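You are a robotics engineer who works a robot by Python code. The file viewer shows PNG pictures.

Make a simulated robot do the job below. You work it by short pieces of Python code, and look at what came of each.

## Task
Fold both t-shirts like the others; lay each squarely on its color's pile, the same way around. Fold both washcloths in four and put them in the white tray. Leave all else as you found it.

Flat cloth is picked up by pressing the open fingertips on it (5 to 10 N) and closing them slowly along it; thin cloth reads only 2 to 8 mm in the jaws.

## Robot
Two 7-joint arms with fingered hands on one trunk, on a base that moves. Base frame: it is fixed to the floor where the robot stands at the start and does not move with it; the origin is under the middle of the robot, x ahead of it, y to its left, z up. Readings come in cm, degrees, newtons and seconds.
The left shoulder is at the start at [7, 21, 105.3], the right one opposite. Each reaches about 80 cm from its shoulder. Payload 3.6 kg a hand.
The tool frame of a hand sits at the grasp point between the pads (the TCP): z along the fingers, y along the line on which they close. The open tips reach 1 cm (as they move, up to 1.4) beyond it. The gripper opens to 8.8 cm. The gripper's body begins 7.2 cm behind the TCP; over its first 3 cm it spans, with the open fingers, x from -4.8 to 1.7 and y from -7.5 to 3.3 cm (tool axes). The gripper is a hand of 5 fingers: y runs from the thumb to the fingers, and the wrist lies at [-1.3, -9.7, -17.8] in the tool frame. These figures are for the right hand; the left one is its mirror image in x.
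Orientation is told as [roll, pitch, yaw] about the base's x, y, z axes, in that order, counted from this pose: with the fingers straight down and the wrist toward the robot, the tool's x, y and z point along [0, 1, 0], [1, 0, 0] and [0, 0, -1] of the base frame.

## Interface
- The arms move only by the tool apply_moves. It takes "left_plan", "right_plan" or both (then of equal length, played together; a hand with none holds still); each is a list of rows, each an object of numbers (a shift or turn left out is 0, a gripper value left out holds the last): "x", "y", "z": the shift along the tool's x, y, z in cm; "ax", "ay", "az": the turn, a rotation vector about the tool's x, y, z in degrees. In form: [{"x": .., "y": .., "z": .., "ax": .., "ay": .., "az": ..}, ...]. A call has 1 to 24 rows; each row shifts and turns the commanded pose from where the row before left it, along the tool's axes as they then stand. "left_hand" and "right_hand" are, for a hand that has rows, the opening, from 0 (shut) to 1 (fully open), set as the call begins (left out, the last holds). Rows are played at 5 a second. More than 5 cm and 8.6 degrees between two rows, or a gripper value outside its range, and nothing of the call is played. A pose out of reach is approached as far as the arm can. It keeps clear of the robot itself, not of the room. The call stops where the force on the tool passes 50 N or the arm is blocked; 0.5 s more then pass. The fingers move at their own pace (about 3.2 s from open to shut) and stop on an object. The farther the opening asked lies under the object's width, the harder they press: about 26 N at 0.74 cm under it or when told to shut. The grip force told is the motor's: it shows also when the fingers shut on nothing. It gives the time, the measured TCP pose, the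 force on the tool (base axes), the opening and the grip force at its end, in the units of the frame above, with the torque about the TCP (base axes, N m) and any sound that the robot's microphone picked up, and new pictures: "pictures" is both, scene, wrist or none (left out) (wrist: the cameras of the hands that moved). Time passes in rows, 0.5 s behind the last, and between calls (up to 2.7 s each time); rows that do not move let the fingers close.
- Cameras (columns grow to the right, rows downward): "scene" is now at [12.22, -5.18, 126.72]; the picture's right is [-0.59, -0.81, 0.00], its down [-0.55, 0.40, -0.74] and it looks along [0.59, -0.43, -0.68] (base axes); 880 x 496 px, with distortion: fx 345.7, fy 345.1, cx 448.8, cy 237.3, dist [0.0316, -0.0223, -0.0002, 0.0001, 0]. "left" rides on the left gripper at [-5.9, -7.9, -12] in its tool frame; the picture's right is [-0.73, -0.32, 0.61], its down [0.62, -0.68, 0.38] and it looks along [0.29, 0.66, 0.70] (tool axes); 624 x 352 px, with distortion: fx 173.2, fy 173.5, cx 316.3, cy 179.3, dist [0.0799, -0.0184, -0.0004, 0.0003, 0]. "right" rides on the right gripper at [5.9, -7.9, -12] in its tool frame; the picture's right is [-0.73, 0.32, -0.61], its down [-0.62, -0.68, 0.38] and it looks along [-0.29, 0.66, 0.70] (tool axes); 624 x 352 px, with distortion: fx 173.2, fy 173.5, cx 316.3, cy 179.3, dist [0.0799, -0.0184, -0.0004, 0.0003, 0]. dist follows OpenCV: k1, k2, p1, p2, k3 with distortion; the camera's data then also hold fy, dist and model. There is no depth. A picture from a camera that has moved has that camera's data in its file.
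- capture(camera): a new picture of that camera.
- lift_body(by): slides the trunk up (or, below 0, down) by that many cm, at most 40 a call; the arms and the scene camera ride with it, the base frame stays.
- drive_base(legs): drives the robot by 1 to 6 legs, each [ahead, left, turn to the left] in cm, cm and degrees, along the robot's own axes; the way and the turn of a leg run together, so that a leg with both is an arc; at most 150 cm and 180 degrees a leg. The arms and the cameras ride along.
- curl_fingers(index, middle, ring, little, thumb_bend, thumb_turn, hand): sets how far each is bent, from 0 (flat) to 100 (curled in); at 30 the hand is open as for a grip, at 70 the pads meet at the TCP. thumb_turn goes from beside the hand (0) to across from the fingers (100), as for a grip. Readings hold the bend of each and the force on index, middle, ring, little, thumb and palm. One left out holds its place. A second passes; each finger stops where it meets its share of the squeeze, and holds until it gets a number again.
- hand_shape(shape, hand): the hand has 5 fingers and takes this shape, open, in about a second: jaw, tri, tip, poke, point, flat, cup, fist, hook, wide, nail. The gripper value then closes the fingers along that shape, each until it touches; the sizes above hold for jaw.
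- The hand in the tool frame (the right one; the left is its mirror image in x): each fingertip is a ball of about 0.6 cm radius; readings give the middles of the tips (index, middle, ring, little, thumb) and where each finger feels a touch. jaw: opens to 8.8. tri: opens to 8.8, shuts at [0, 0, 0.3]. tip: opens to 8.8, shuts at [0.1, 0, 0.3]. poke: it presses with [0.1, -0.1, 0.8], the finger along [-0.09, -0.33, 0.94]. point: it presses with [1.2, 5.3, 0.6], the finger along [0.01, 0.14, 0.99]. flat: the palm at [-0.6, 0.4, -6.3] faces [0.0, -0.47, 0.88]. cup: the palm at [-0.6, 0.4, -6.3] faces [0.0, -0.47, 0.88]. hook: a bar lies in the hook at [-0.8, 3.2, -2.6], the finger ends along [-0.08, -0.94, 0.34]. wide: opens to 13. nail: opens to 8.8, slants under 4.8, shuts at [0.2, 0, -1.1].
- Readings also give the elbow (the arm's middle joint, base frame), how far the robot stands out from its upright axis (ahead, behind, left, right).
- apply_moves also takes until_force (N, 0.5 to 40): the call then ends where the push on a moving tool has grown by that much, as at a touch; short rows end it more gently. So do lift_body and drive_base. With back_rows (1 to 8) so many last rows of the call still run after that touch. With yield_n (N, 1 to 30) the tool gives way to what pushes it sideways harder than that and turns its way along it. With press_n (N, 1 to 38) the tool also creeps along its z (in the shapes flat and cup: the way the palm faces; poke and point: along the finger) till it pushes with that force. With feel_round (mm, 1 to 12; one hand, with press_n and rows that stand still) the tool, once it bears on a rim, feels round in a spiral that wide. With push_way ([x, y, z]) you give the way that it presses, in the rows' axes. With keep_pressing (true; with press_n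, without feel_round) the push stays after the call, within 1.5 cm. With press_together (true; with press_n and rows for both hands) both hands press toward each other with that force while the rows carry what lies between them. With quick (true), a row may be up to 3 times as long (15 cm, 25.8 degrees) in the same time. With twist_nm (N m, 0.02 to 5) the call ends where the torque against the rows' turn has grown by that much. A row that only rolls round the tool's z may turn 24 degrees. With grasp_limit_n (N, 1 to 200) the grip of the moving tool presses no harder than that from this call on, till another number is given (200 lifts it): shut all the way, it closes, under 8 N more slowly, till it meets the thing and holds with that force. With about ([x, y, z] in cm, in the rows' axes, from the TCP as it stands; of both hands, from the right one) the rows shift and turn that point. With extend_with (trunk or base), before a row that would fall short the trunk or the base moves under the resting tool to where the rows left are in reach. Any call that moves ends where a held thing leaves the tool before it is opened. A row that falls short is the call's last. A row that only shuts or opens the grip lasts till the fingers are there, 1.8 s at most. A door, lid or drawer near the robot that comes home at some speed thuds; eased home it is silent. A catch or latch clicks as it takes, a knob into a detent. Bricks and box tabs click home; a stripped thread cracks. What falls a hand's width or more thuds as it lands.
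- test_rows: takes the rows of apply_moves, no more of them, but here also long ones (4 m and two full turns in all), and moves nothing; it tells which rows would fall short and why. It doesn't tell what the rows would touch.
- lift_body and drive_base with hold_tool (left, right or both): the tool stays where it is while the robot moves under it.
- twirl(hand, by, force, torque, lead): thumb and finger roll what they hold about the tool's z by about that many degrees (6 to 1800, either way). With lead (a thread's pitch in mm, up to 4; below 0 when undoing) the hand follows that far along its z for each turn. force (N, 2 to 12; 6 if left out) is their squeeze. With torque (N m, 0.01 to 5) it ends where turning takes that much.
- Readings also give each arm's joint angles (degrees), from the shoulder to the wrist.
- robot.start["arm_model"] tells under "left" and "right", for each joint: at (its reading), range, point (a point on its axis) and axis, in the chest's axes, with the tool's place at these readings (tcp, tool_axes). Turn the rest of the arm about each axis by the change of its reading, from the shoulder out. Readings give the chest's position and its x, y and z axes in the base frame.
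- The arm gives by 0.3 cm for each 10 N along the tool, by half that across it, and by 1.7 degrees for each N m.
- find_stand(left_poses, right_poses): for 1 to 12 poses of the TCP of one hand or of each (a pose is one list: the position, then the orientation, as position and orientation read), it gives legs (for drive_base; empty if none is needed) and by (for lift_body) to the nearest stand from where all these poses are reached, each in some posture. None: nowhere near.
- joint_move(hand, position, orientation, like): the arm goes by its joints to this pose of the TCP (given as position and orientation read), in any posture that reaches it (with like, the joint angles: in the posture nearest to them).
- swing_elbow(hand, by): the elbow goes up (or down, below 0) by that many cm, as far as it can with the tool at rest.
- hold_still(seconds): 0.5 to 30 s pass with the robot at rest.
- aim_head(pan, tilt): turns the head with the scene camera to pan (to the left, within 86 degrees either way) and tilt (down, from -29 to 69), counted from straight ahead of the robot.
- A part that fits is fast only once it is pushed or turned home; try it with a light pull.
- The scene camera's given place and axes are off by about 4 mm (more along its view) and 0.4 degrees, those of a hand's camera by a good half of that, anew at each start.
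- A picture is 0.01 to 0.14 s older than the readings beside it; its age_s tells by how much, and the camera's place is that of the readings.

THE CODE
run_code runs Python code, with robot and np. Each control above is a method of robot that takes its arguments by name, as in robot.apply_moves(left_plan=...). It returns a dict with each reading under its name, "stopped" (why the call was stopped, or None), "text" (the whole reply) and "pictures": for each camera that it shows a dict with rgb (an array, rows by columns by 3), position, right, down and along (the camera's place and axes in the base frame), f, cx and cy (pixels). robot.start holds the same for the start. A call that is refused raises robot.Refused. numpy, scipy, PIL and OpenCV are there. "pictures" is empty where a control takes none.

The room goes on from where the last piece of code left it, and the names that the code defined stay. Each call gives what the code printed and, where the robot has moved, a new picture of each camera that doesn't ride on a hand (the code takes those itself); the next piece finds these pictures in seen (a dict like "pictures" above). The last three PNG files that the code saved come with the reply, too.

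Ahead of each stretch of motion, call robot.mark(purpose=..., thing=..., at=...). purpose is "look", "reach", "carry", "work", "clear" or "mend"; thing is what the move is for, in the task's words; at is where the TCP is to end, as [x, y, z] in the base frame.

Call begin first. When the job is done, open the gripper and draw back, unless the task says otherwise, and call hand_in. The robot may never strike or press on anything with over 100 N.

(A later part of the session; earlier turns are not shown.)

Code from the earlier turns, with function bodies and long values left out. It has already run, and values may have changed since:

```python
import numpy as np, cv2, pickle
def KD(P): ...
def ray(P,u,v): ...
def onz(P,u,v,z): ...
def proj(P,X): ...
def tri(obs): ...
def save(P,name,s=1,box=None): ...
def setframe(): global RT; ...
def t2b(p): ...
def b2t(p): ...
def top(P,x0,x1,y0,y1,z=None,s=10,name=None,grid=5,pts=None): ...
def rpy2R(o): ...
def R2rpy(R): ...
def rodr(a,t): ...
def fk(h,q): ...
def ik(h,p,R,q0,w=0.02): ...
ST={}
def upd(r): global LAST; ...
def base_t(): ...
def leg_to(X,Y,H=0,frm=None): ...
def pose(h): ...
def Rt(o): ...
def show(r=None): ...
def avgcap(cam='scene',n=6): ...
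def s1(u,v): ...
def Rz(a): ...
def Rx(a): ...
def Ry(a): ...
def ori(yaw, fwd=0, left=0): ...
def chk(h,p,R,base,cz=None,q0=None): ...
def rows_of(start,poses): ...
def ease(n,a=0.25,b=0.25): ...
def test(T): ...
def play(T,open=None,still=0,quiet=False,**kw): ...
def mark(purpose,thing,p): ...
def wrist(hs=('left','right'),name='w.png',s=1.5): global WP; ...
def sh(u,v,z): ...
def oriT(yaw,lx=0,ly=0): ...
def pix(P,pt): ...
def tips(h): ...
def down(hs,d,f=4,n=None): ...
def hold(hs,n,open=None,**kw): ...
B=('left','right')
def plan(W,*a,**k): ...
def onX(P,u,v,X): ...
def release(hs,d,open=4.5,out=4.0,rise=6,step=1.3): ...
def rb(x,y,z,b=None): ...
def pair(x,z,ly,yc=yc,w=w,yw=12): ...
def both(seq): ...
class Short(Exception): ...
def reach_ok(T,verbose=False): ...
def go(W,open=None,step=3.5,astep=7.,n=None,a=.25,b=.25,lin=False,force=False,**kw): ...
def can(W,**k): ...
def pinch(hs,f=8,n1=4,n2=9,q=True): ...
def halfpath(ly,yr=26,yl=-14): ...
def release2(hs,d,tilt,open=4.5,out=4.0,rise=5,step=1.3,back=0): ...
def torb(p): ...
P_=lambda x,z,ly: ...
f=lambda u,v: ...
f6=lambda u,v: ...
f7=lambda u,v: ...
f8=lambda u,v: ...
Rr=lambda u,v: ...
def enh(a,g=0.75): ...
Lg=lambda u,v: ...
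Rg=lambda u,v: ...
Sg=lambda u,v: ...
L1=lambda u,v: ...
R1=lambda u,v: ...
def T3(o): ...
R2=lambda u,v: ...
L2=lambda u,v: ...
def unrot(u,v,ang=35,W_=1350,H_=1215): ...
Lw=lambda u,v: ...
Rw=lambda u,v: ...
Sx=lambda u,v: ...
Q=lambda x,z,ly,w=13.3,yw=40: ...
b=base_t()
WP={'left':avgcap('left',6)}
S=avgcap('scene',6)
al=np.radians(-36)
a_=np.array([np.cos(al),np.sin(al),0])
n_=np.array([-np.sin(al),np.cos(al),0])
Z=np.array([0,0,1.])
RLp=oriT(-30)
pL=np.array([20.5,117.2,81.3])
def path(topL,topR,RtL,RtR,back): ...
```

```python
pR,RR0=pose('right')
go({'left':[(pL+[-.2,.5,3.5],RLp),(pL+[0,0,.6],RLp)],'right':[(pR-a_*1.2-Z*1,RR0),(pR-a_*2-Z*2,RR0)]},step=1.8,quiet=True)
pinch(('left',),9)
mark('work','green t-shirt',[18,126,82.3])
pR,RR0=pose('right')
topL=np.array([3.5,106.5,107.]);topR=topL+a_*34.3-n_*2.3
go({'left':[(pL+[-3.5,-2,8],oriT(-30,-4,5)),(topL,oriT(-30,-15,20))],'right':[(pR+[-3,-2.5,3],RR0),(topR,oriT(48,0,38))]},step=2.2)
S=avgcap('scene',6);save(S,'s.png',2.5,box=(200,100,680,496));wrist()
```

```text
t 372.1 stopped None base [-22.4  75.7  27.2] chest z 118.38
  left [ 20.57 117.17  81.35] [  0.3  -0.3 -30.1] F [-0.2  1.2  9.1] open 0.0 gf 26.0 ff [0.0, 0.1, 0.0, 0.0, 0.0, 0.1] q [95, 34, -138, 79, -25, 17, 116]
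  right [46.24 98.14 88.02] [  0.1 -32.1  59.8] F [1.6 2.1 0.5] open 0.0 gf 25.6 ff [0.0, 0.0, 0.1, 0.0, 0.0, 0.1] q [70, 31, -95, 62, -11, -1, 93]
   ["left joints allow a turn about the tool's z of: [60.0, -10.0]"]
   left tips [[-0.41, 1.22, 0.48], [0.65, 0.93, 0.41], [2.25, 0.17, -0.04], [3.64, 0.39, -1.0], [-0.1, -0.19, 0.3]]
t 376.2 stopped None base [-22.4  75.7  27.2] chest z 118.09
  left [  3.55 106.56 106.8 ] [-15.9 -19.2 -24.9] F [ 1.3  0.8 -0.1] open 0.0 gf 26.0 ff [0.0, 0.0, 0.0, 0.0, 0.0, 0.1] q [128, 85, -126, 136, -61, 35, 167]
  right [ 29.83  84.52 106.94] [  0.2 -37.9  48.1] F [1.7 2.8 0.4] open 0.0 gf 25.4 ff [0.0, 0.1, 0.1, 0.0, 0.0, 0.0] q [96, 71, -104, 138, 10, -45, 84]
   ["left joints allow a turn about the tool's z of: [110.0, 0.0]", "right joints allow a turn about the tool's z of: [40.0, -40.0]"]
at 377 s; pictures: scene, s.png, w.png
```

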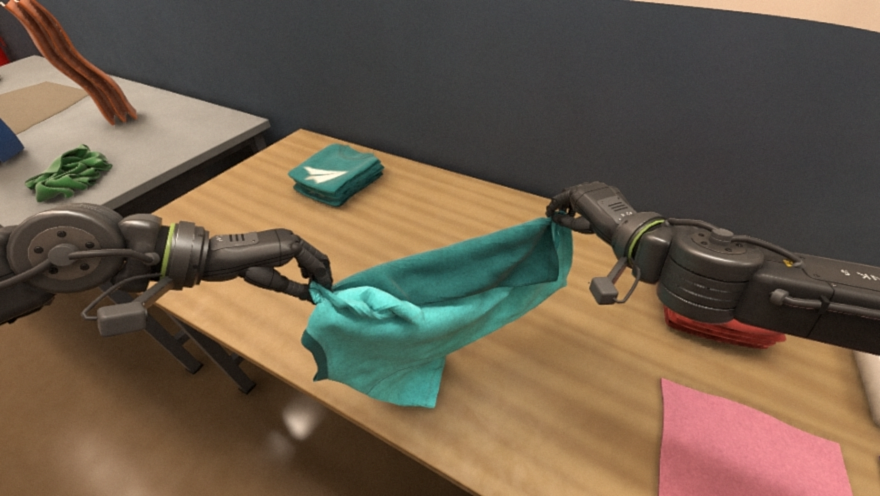

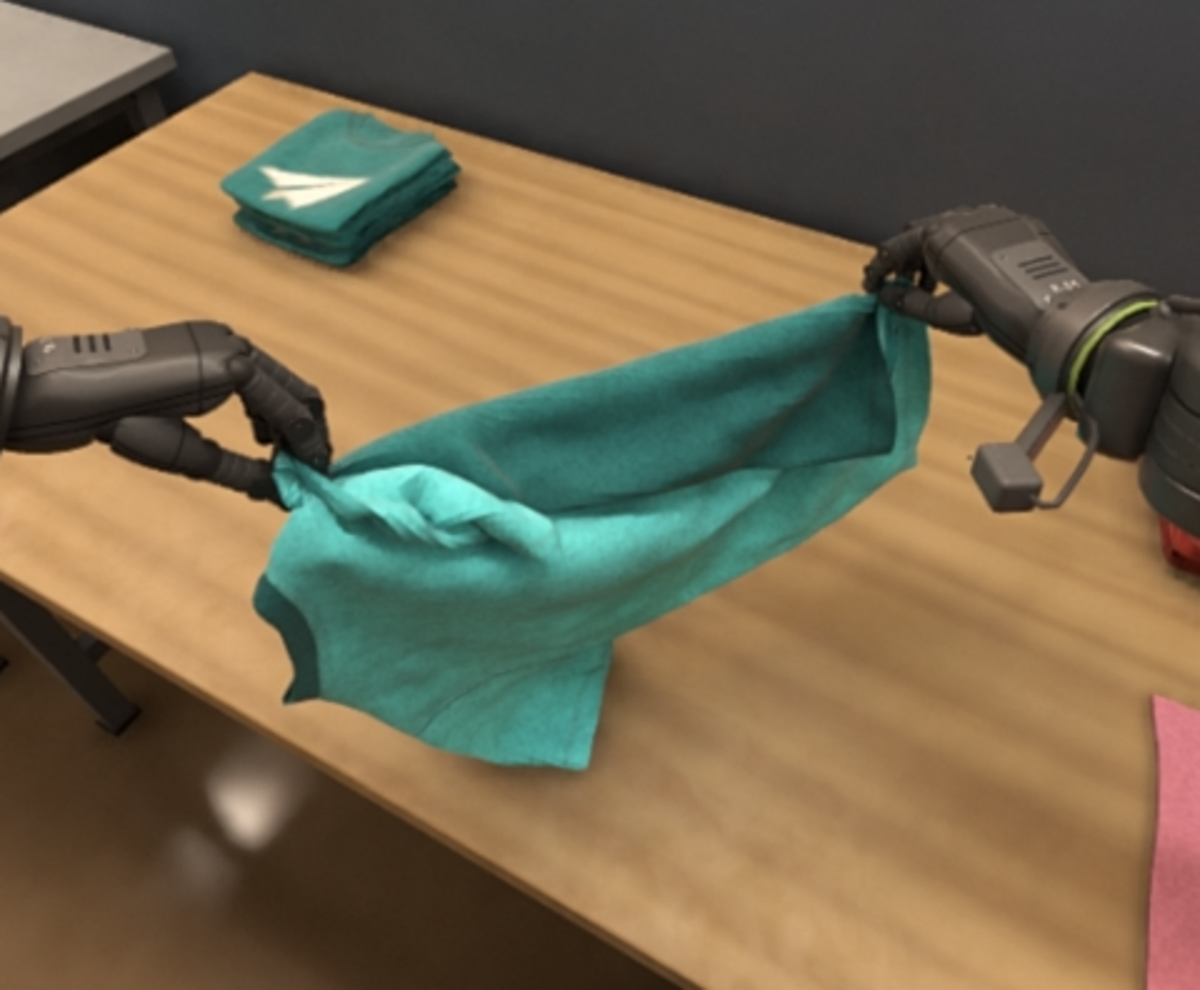

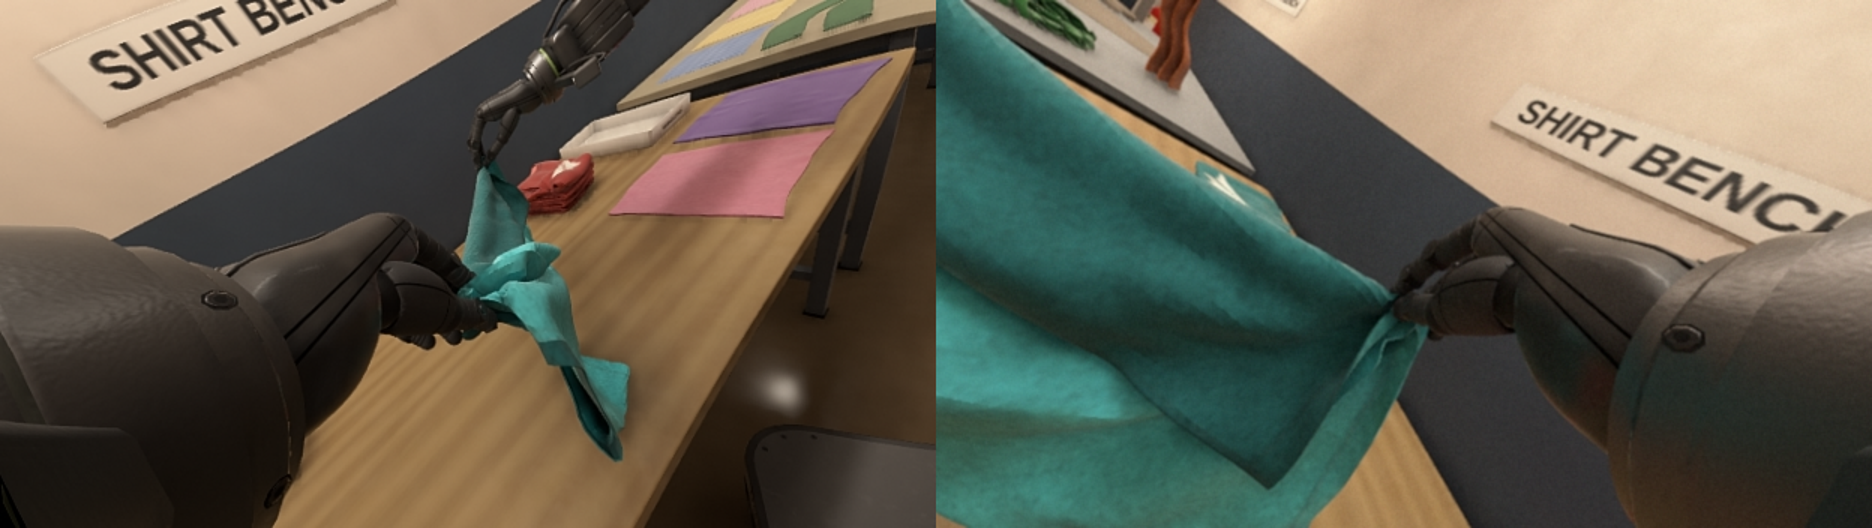

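```python
def pj(P,p): return proj(P,t2b(np.array([p],float)))[0]
pR=pose('right')[0]
for dz in (0,8,12,16,20,24):
    u,v=pj(S,pR-Z*dz);u2,v2=pj(WP['left'],pR-Z*dz);print(dz,round((u-200)*2.5),round((v-100)*2.5),'|',round(u2*1.5),round(v2*1.5))
Sx=lambda u,v:(S,200+u/2.5,100+v/2.5)
for k,o in dict(flap=[Sx(890,455),Rw(1270,488)],tip=[Sx(587,768),Lw(630,366)],neck=[Sx(285,702),Lw(618,460)]).items(): print(k,*T3(o))
save(enh(avgcap('left',10)['rgb']),'w.png',8,box=(290,90,440,320))
save(enh(S['rgb']),'s.png',7,box=(430,190,600,370))
```

```text
0 901 298 | 487 165
8 872 393 | 507 207
12 860 434 | 515 225
16 849 471 | 523 242
20 839 505 | 531 257
24 830 536 | 538 271
flap [27.9 82.3 96.4] [0.1, 0.1]
tip [ 7.1 93.3 81.1] [0.18, 0.18]
neck [ -1.4 105.8  95.2] [0.19, 0.19]
at 377 s; pictures: w.png, s.png
```

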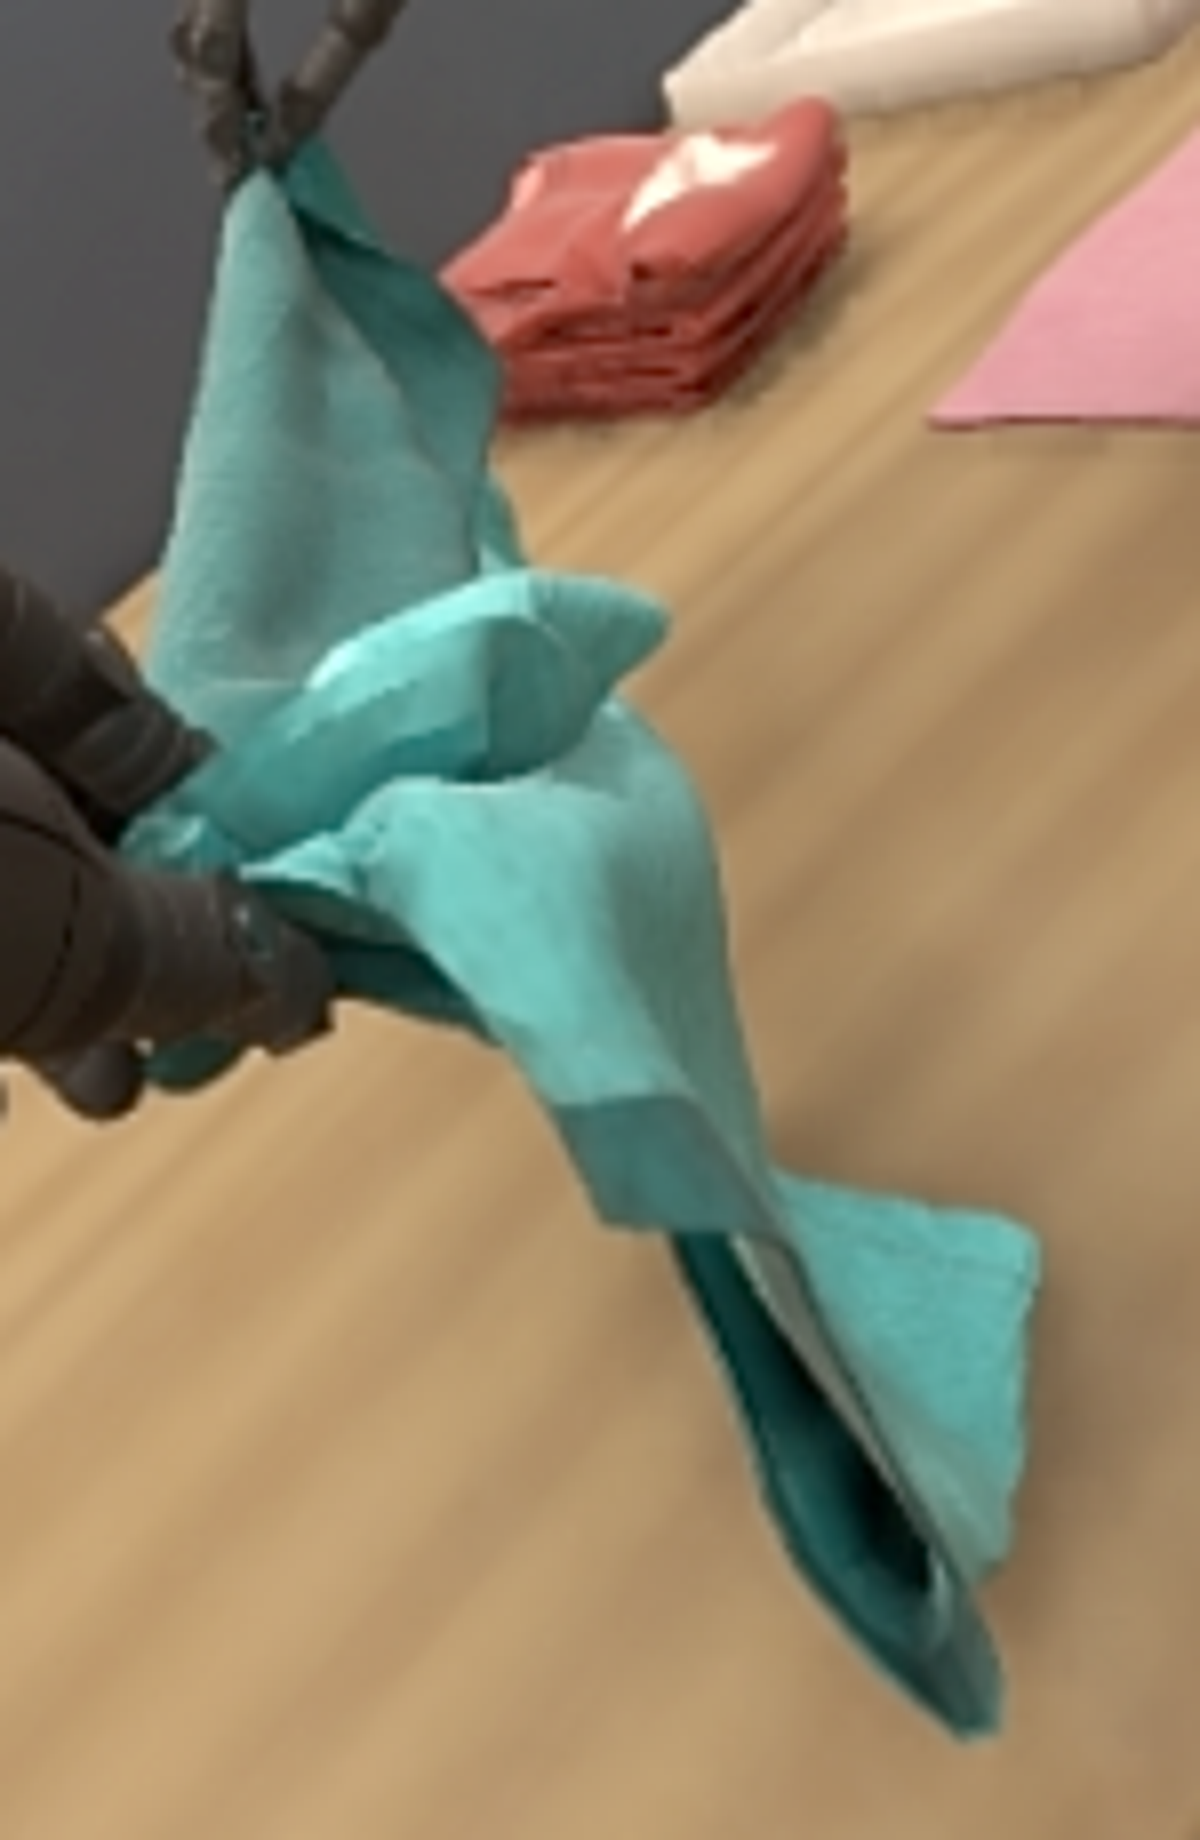

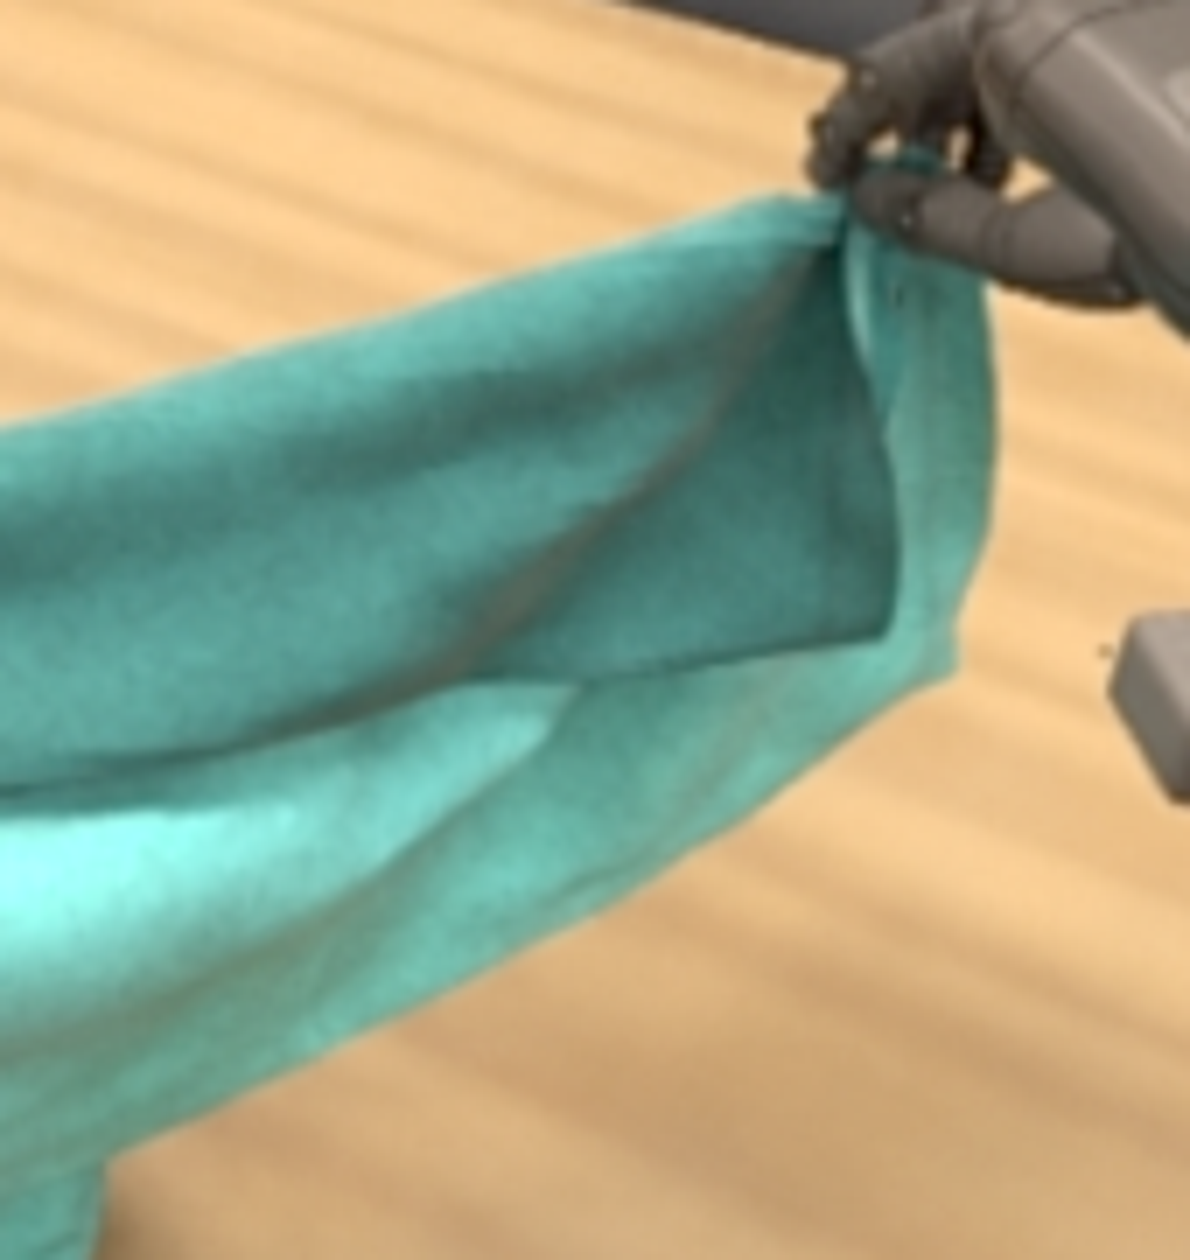

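```python
pl,Rl=pose('left');pr,Rr_=pose('right')
eL=pl+n_*25.5;eL[2]=82.2;eR=pr+n_*25.5+a_*0.3;eR[2]=82.7
mL=pl+n_*13.5-Z*12;mR=pr+n_*13.5-Z*12+a_*0.3
go({'left':[(mL,oriT(-29,-8,12)),(eL,oriT(-28,0,5))],'right':[(mR,oriT(50,0,33)),(eR,oriT(52,0,25))]},step=1.8)
S=avgcap('scene',6);save(S,'s.png',3.5,box=(270,160,620,420));wrist()
top(S,0,60,70,145,s=12,name='t.png');pass
```

```text
t 382.9 stopped None base [-22.4  75.7  27.2] chest z 118.31
  left [ 18.35 127.17  81.98] [ -0.2  -4.9 -27.7] F [-0.2 -0.2  0.8] open 0.0 gf 25.8 ff [0.1, 0.0, 0.0, 0.0, 0.0, 0.0] q [80, 48, -112, 65, -36, 34, 109]
  right [ 45.33 104.93  82.78] [ -0.4 -25.2  52.1] F [1.2 2.  0.4] open 0.0 gf 25.6 ff [0.1, 0.0, 0.0, 0.0, 0.1, 0.1] q [73, 11, -109, 42, 5, -7, 93]
   ["left joints allow a turn about the tool's z of: [40.0, -30.0]", "right joints allow a turn about the tool's z of: [70.0, -20.0]"]
at 383 s; pictures: scene, s.png, w.png, t.png
```

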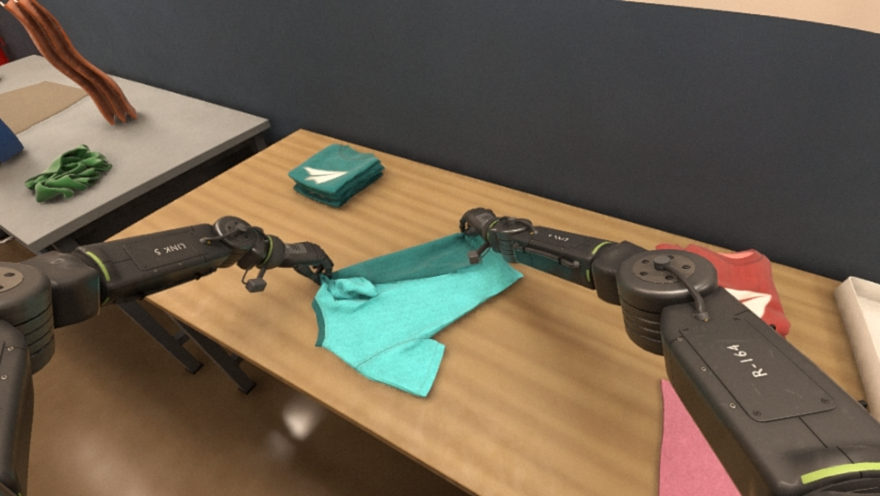

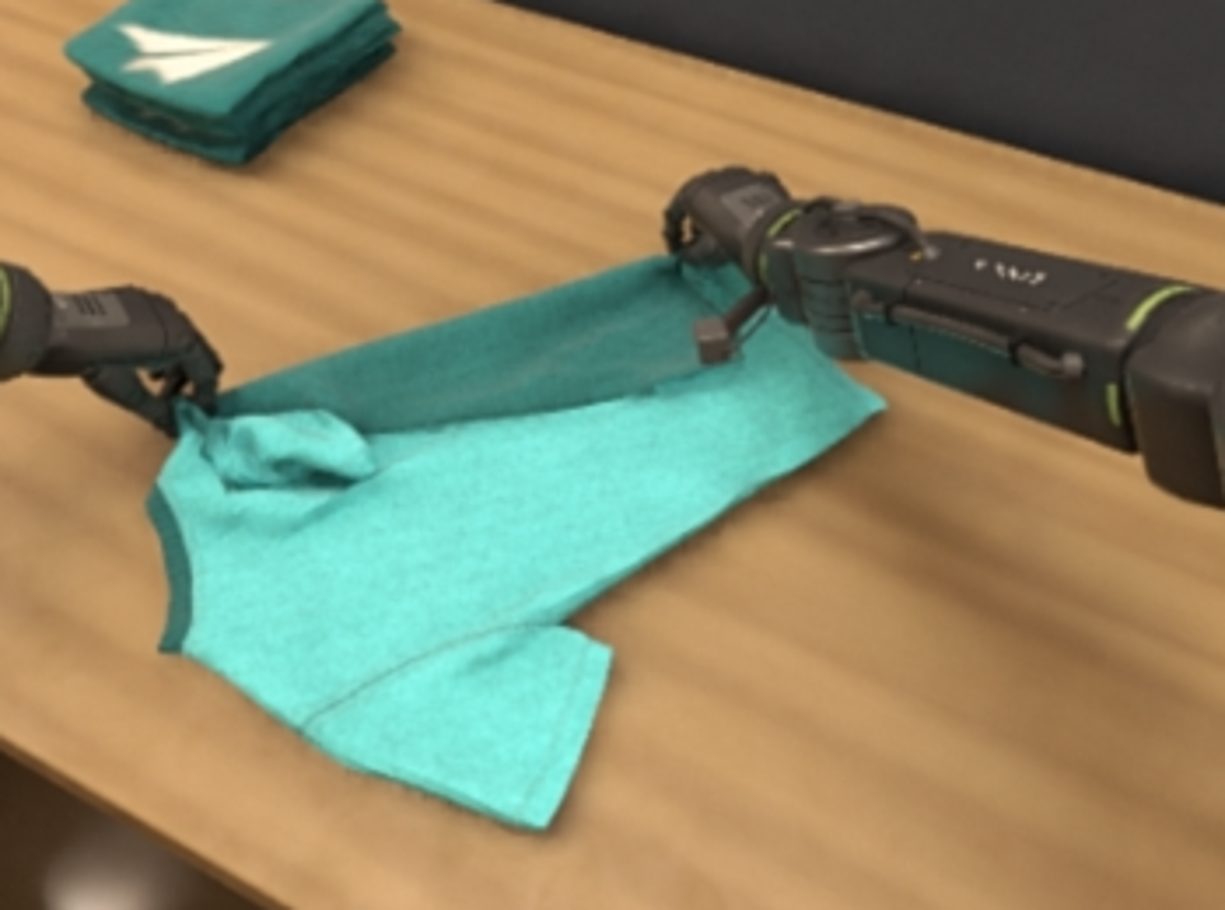

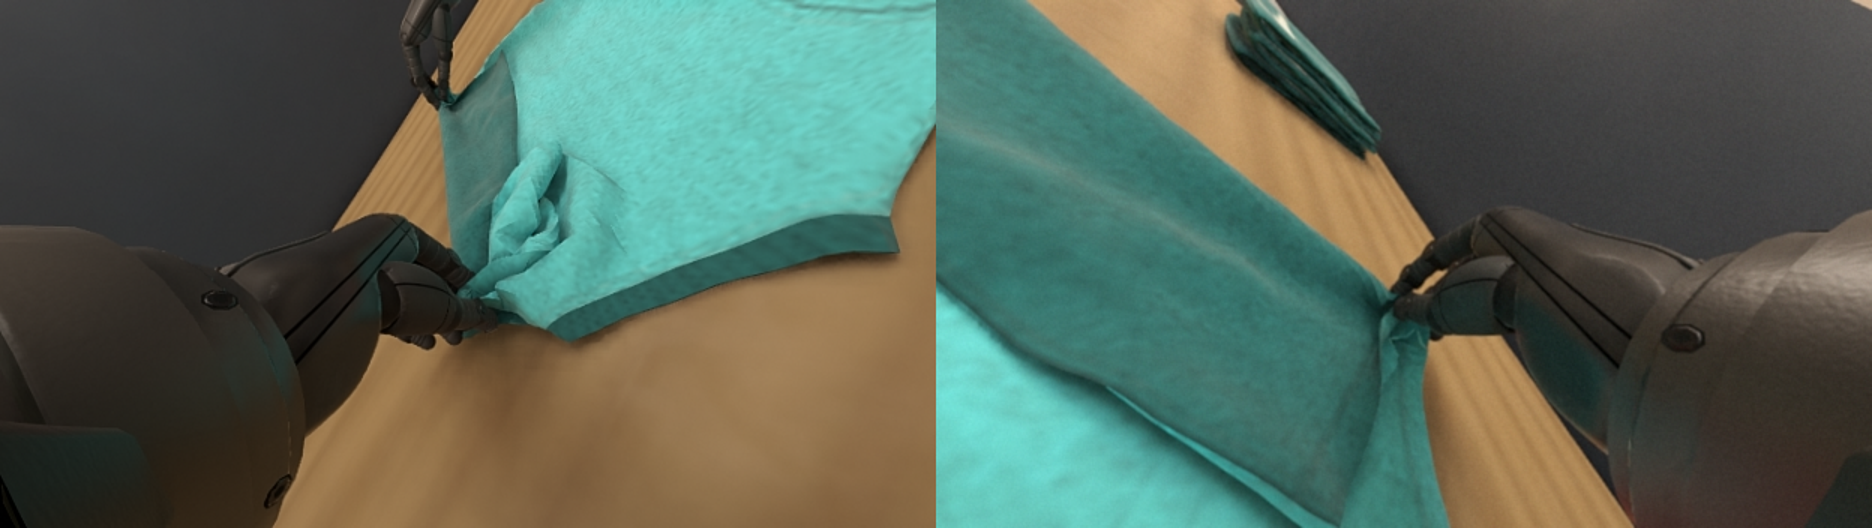

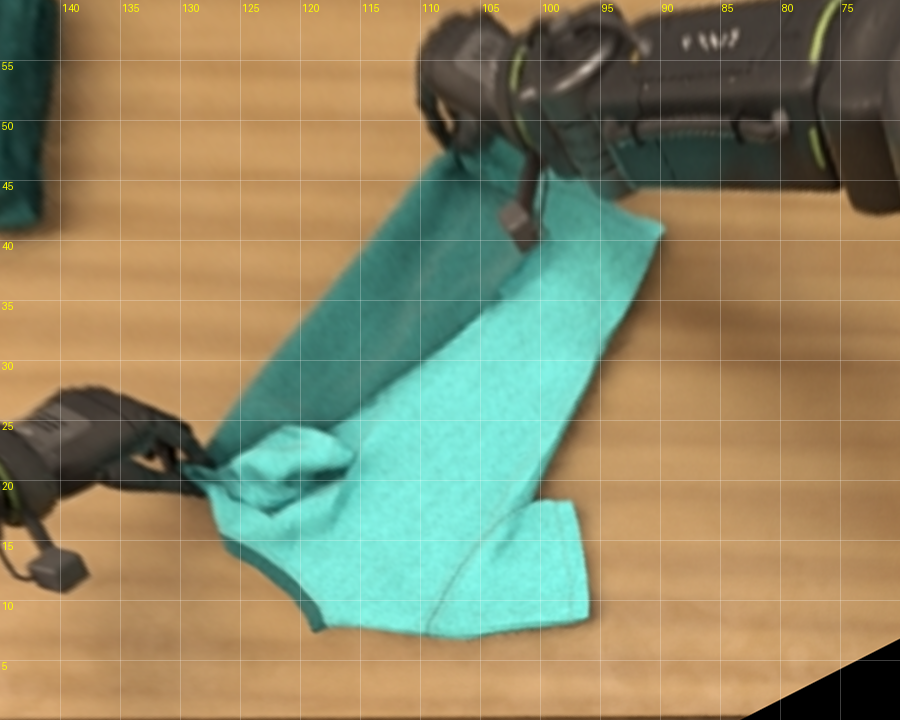

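```python
pl,Rl=pose('left');pr,Rr_=pose('right')
dl=np.array([-0.8,0.6,0]);dr=np.array([np.cos(np.radians(72)),np.sin(np.radians(72)),0])
mark('clear','green t-shirt',[40,104,91])
W={'left':[pl+dl*.7-Z*.1,pl+dl*2.4+Z*.4,pl+dl*3.2+Z*2.5,(pl+dl*2.5+Z*8+[0,-1.5,0],oriT(-28,0,5))],
   'right':[pr+dr*.8-Z*.2,pr+dr*3+Z*.3,pr+dr*4+Z*2.5,(pr+dr*2+Z*8.5+[-3,0,0],oriT(52,0,20))]}
print(can(W,step=1.3))
go(W,open=5.5,step=1.3,a=.5,b=.1)
S=avgcap('scene',6);save(S,'s.png',3.5,box=(270,160,620,420));wrist()
top(S,0,60,70,145,s=12,name='t.png');pass
```

```text
12 rows: right hand would fall short: row 5 (row 5: the arm is stretched; short by 0.7 cm and 0.0 degrees; another posture of the arm reaches the last pose; with extend_with the robot looks for a place from which the rows are in reach)
False
t 386.4 stopped None base [-22.4  75.7  27.2] chest z 118.26
  left [ 16.36 127.26  89.95] [ -0.2  -4.8 -28.2] F [0.4 0.2 0.3] open 5.47 gf 0.1 ff [0.0, 0.0, 0.1, 0.0, 0.0, 0.1] q [94, 56, -118, 79, -44, 37, 120]
  right [ 42.9  106.74  91.21] [  0.1 -20.   51.9] F [ 1.1  1.9 -0.1] open 5.58 gf 0.1 ff [0.0, 0.0, 0.0, 0.0, 0.0, 0.1] q [100, 4, -147, 59, 10, -9, 132]
   ["left joints allow a turn about the tool's z of: [50.0, -20.0]", "right joints allow a turn about the tool's z of: [80.0, -40.0]"]
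at 386 s; pictures: scene, s.png, w.png, t.png
```

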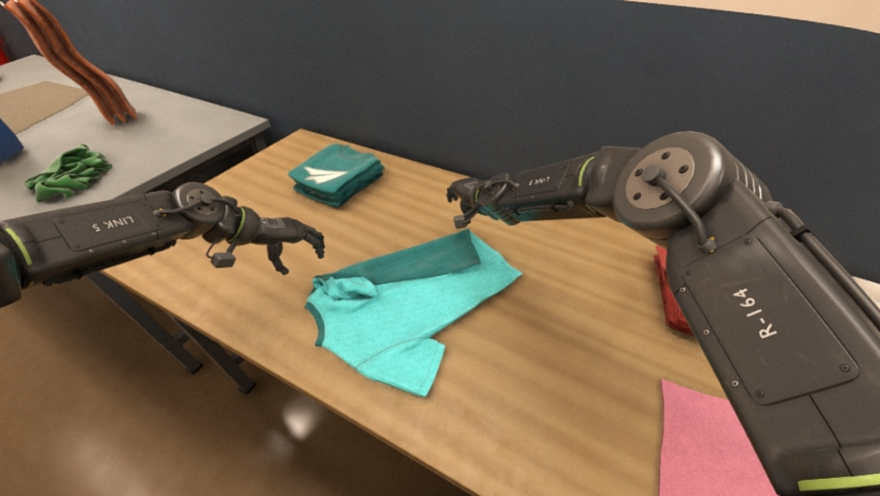

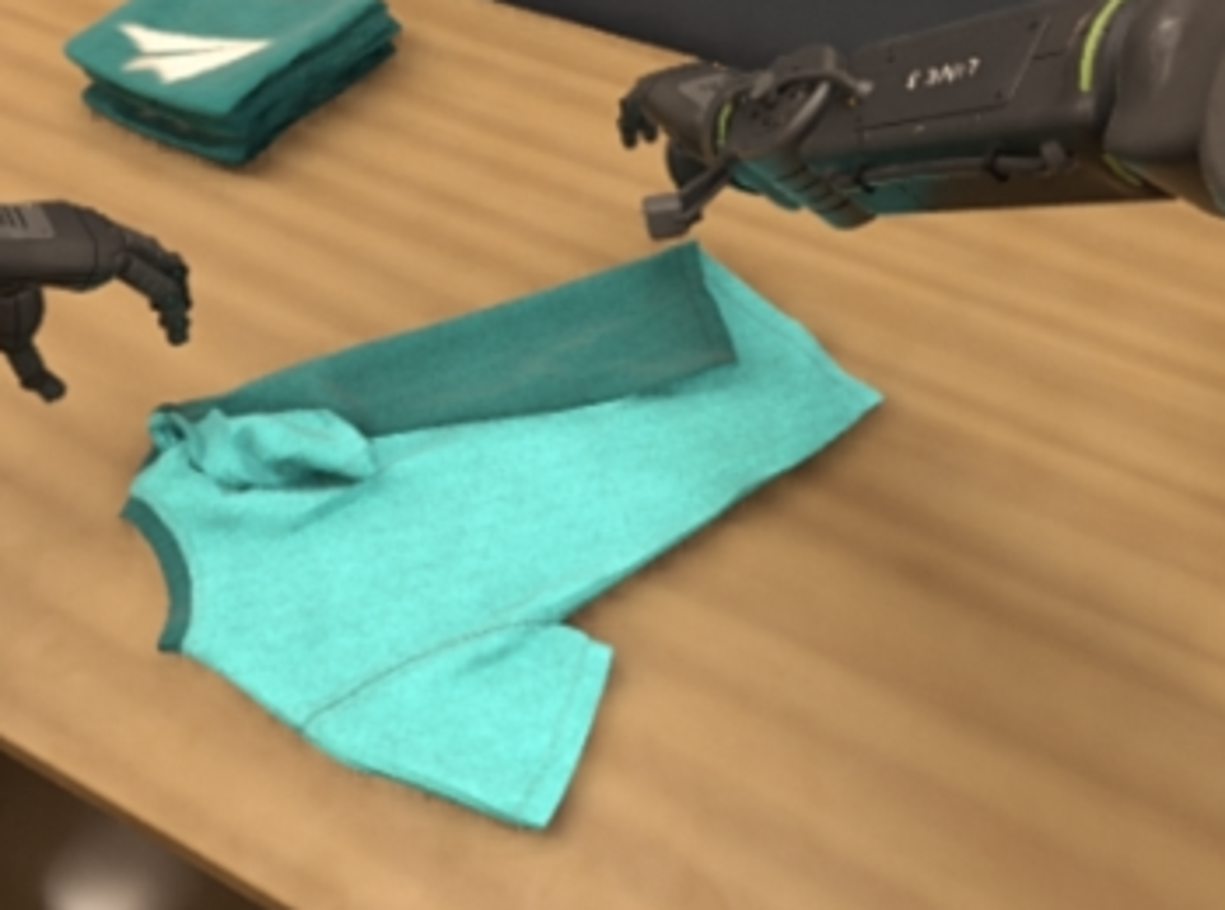

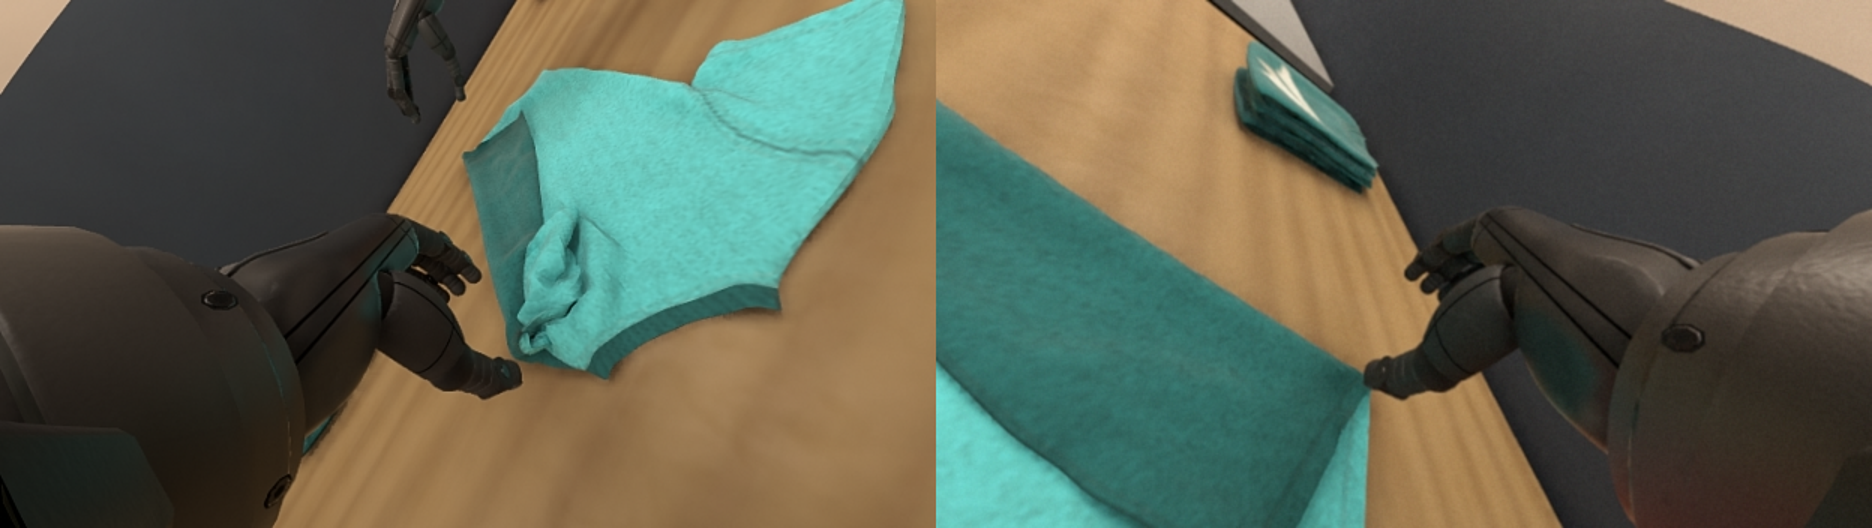

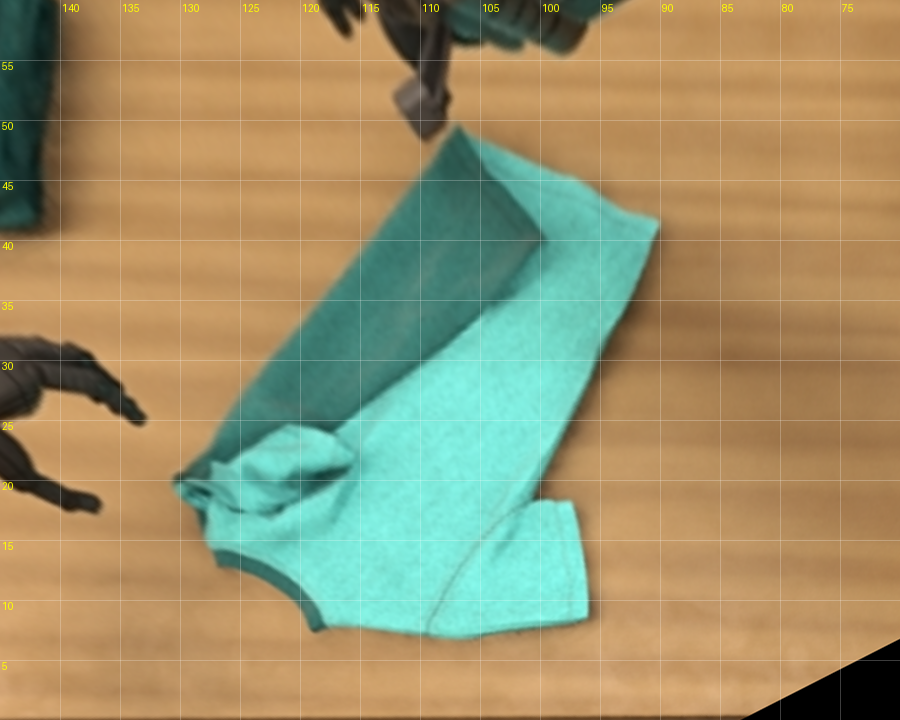

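```python
mark('reach','green t-shirt',[40,101.5,81.8])
W={'left':[(np.array([17,122.5,88.]),oriT(-25,0,3))],'right':[(np.array([41,100,86.]),oriT(42,0,3))]}
go(W,open={'left':4.5,'right':3.8},step=2.5)
WQ=dict(WP);WP={h:avgcap(h,8) for h in B};S=avgcap('scene',6)
save(WP['left'],'w.png',5,box=(250,60,560,300));save(WP['right'],'w2.png',4,box=(60,60,400,330))
top(WP['left'],8,30,108,134,z=82,s=35,name='t.png',grid=2);pass
```

```text
t 387.9 stopped None base [-22.4  75.7  27.2] chest z 118.31
  left [ 16.98 122.51  88.04] [  0.3  -3.3 -24.9] F [-0.1  0.3 -0.1] open 4.5 gf 0.0 ff [0.0, 0.0, 0.0, 0.0, 0.1, 0.0] q [99, 52, -127, 88, -52, 24, 136]
  right [ 41.08 100.06  86.05] [ 0.  -3.1 42.1] F [ 0.5  0.7 -0.3] open 3.82 gf 0.0 ff [0.1, 0.1, 0.2, 0.0, 0.0, 0.0] q [99, 8, -145, 65, 78, -18, 67]
   ["left joints allow a turn about the tool's z of: [70.0, -10.0]", "right joints allow a turn about the tool's z of: [70.0, 0.0]"]
at 388 s; pictures: scene, w.png, w2.png, t.png
```

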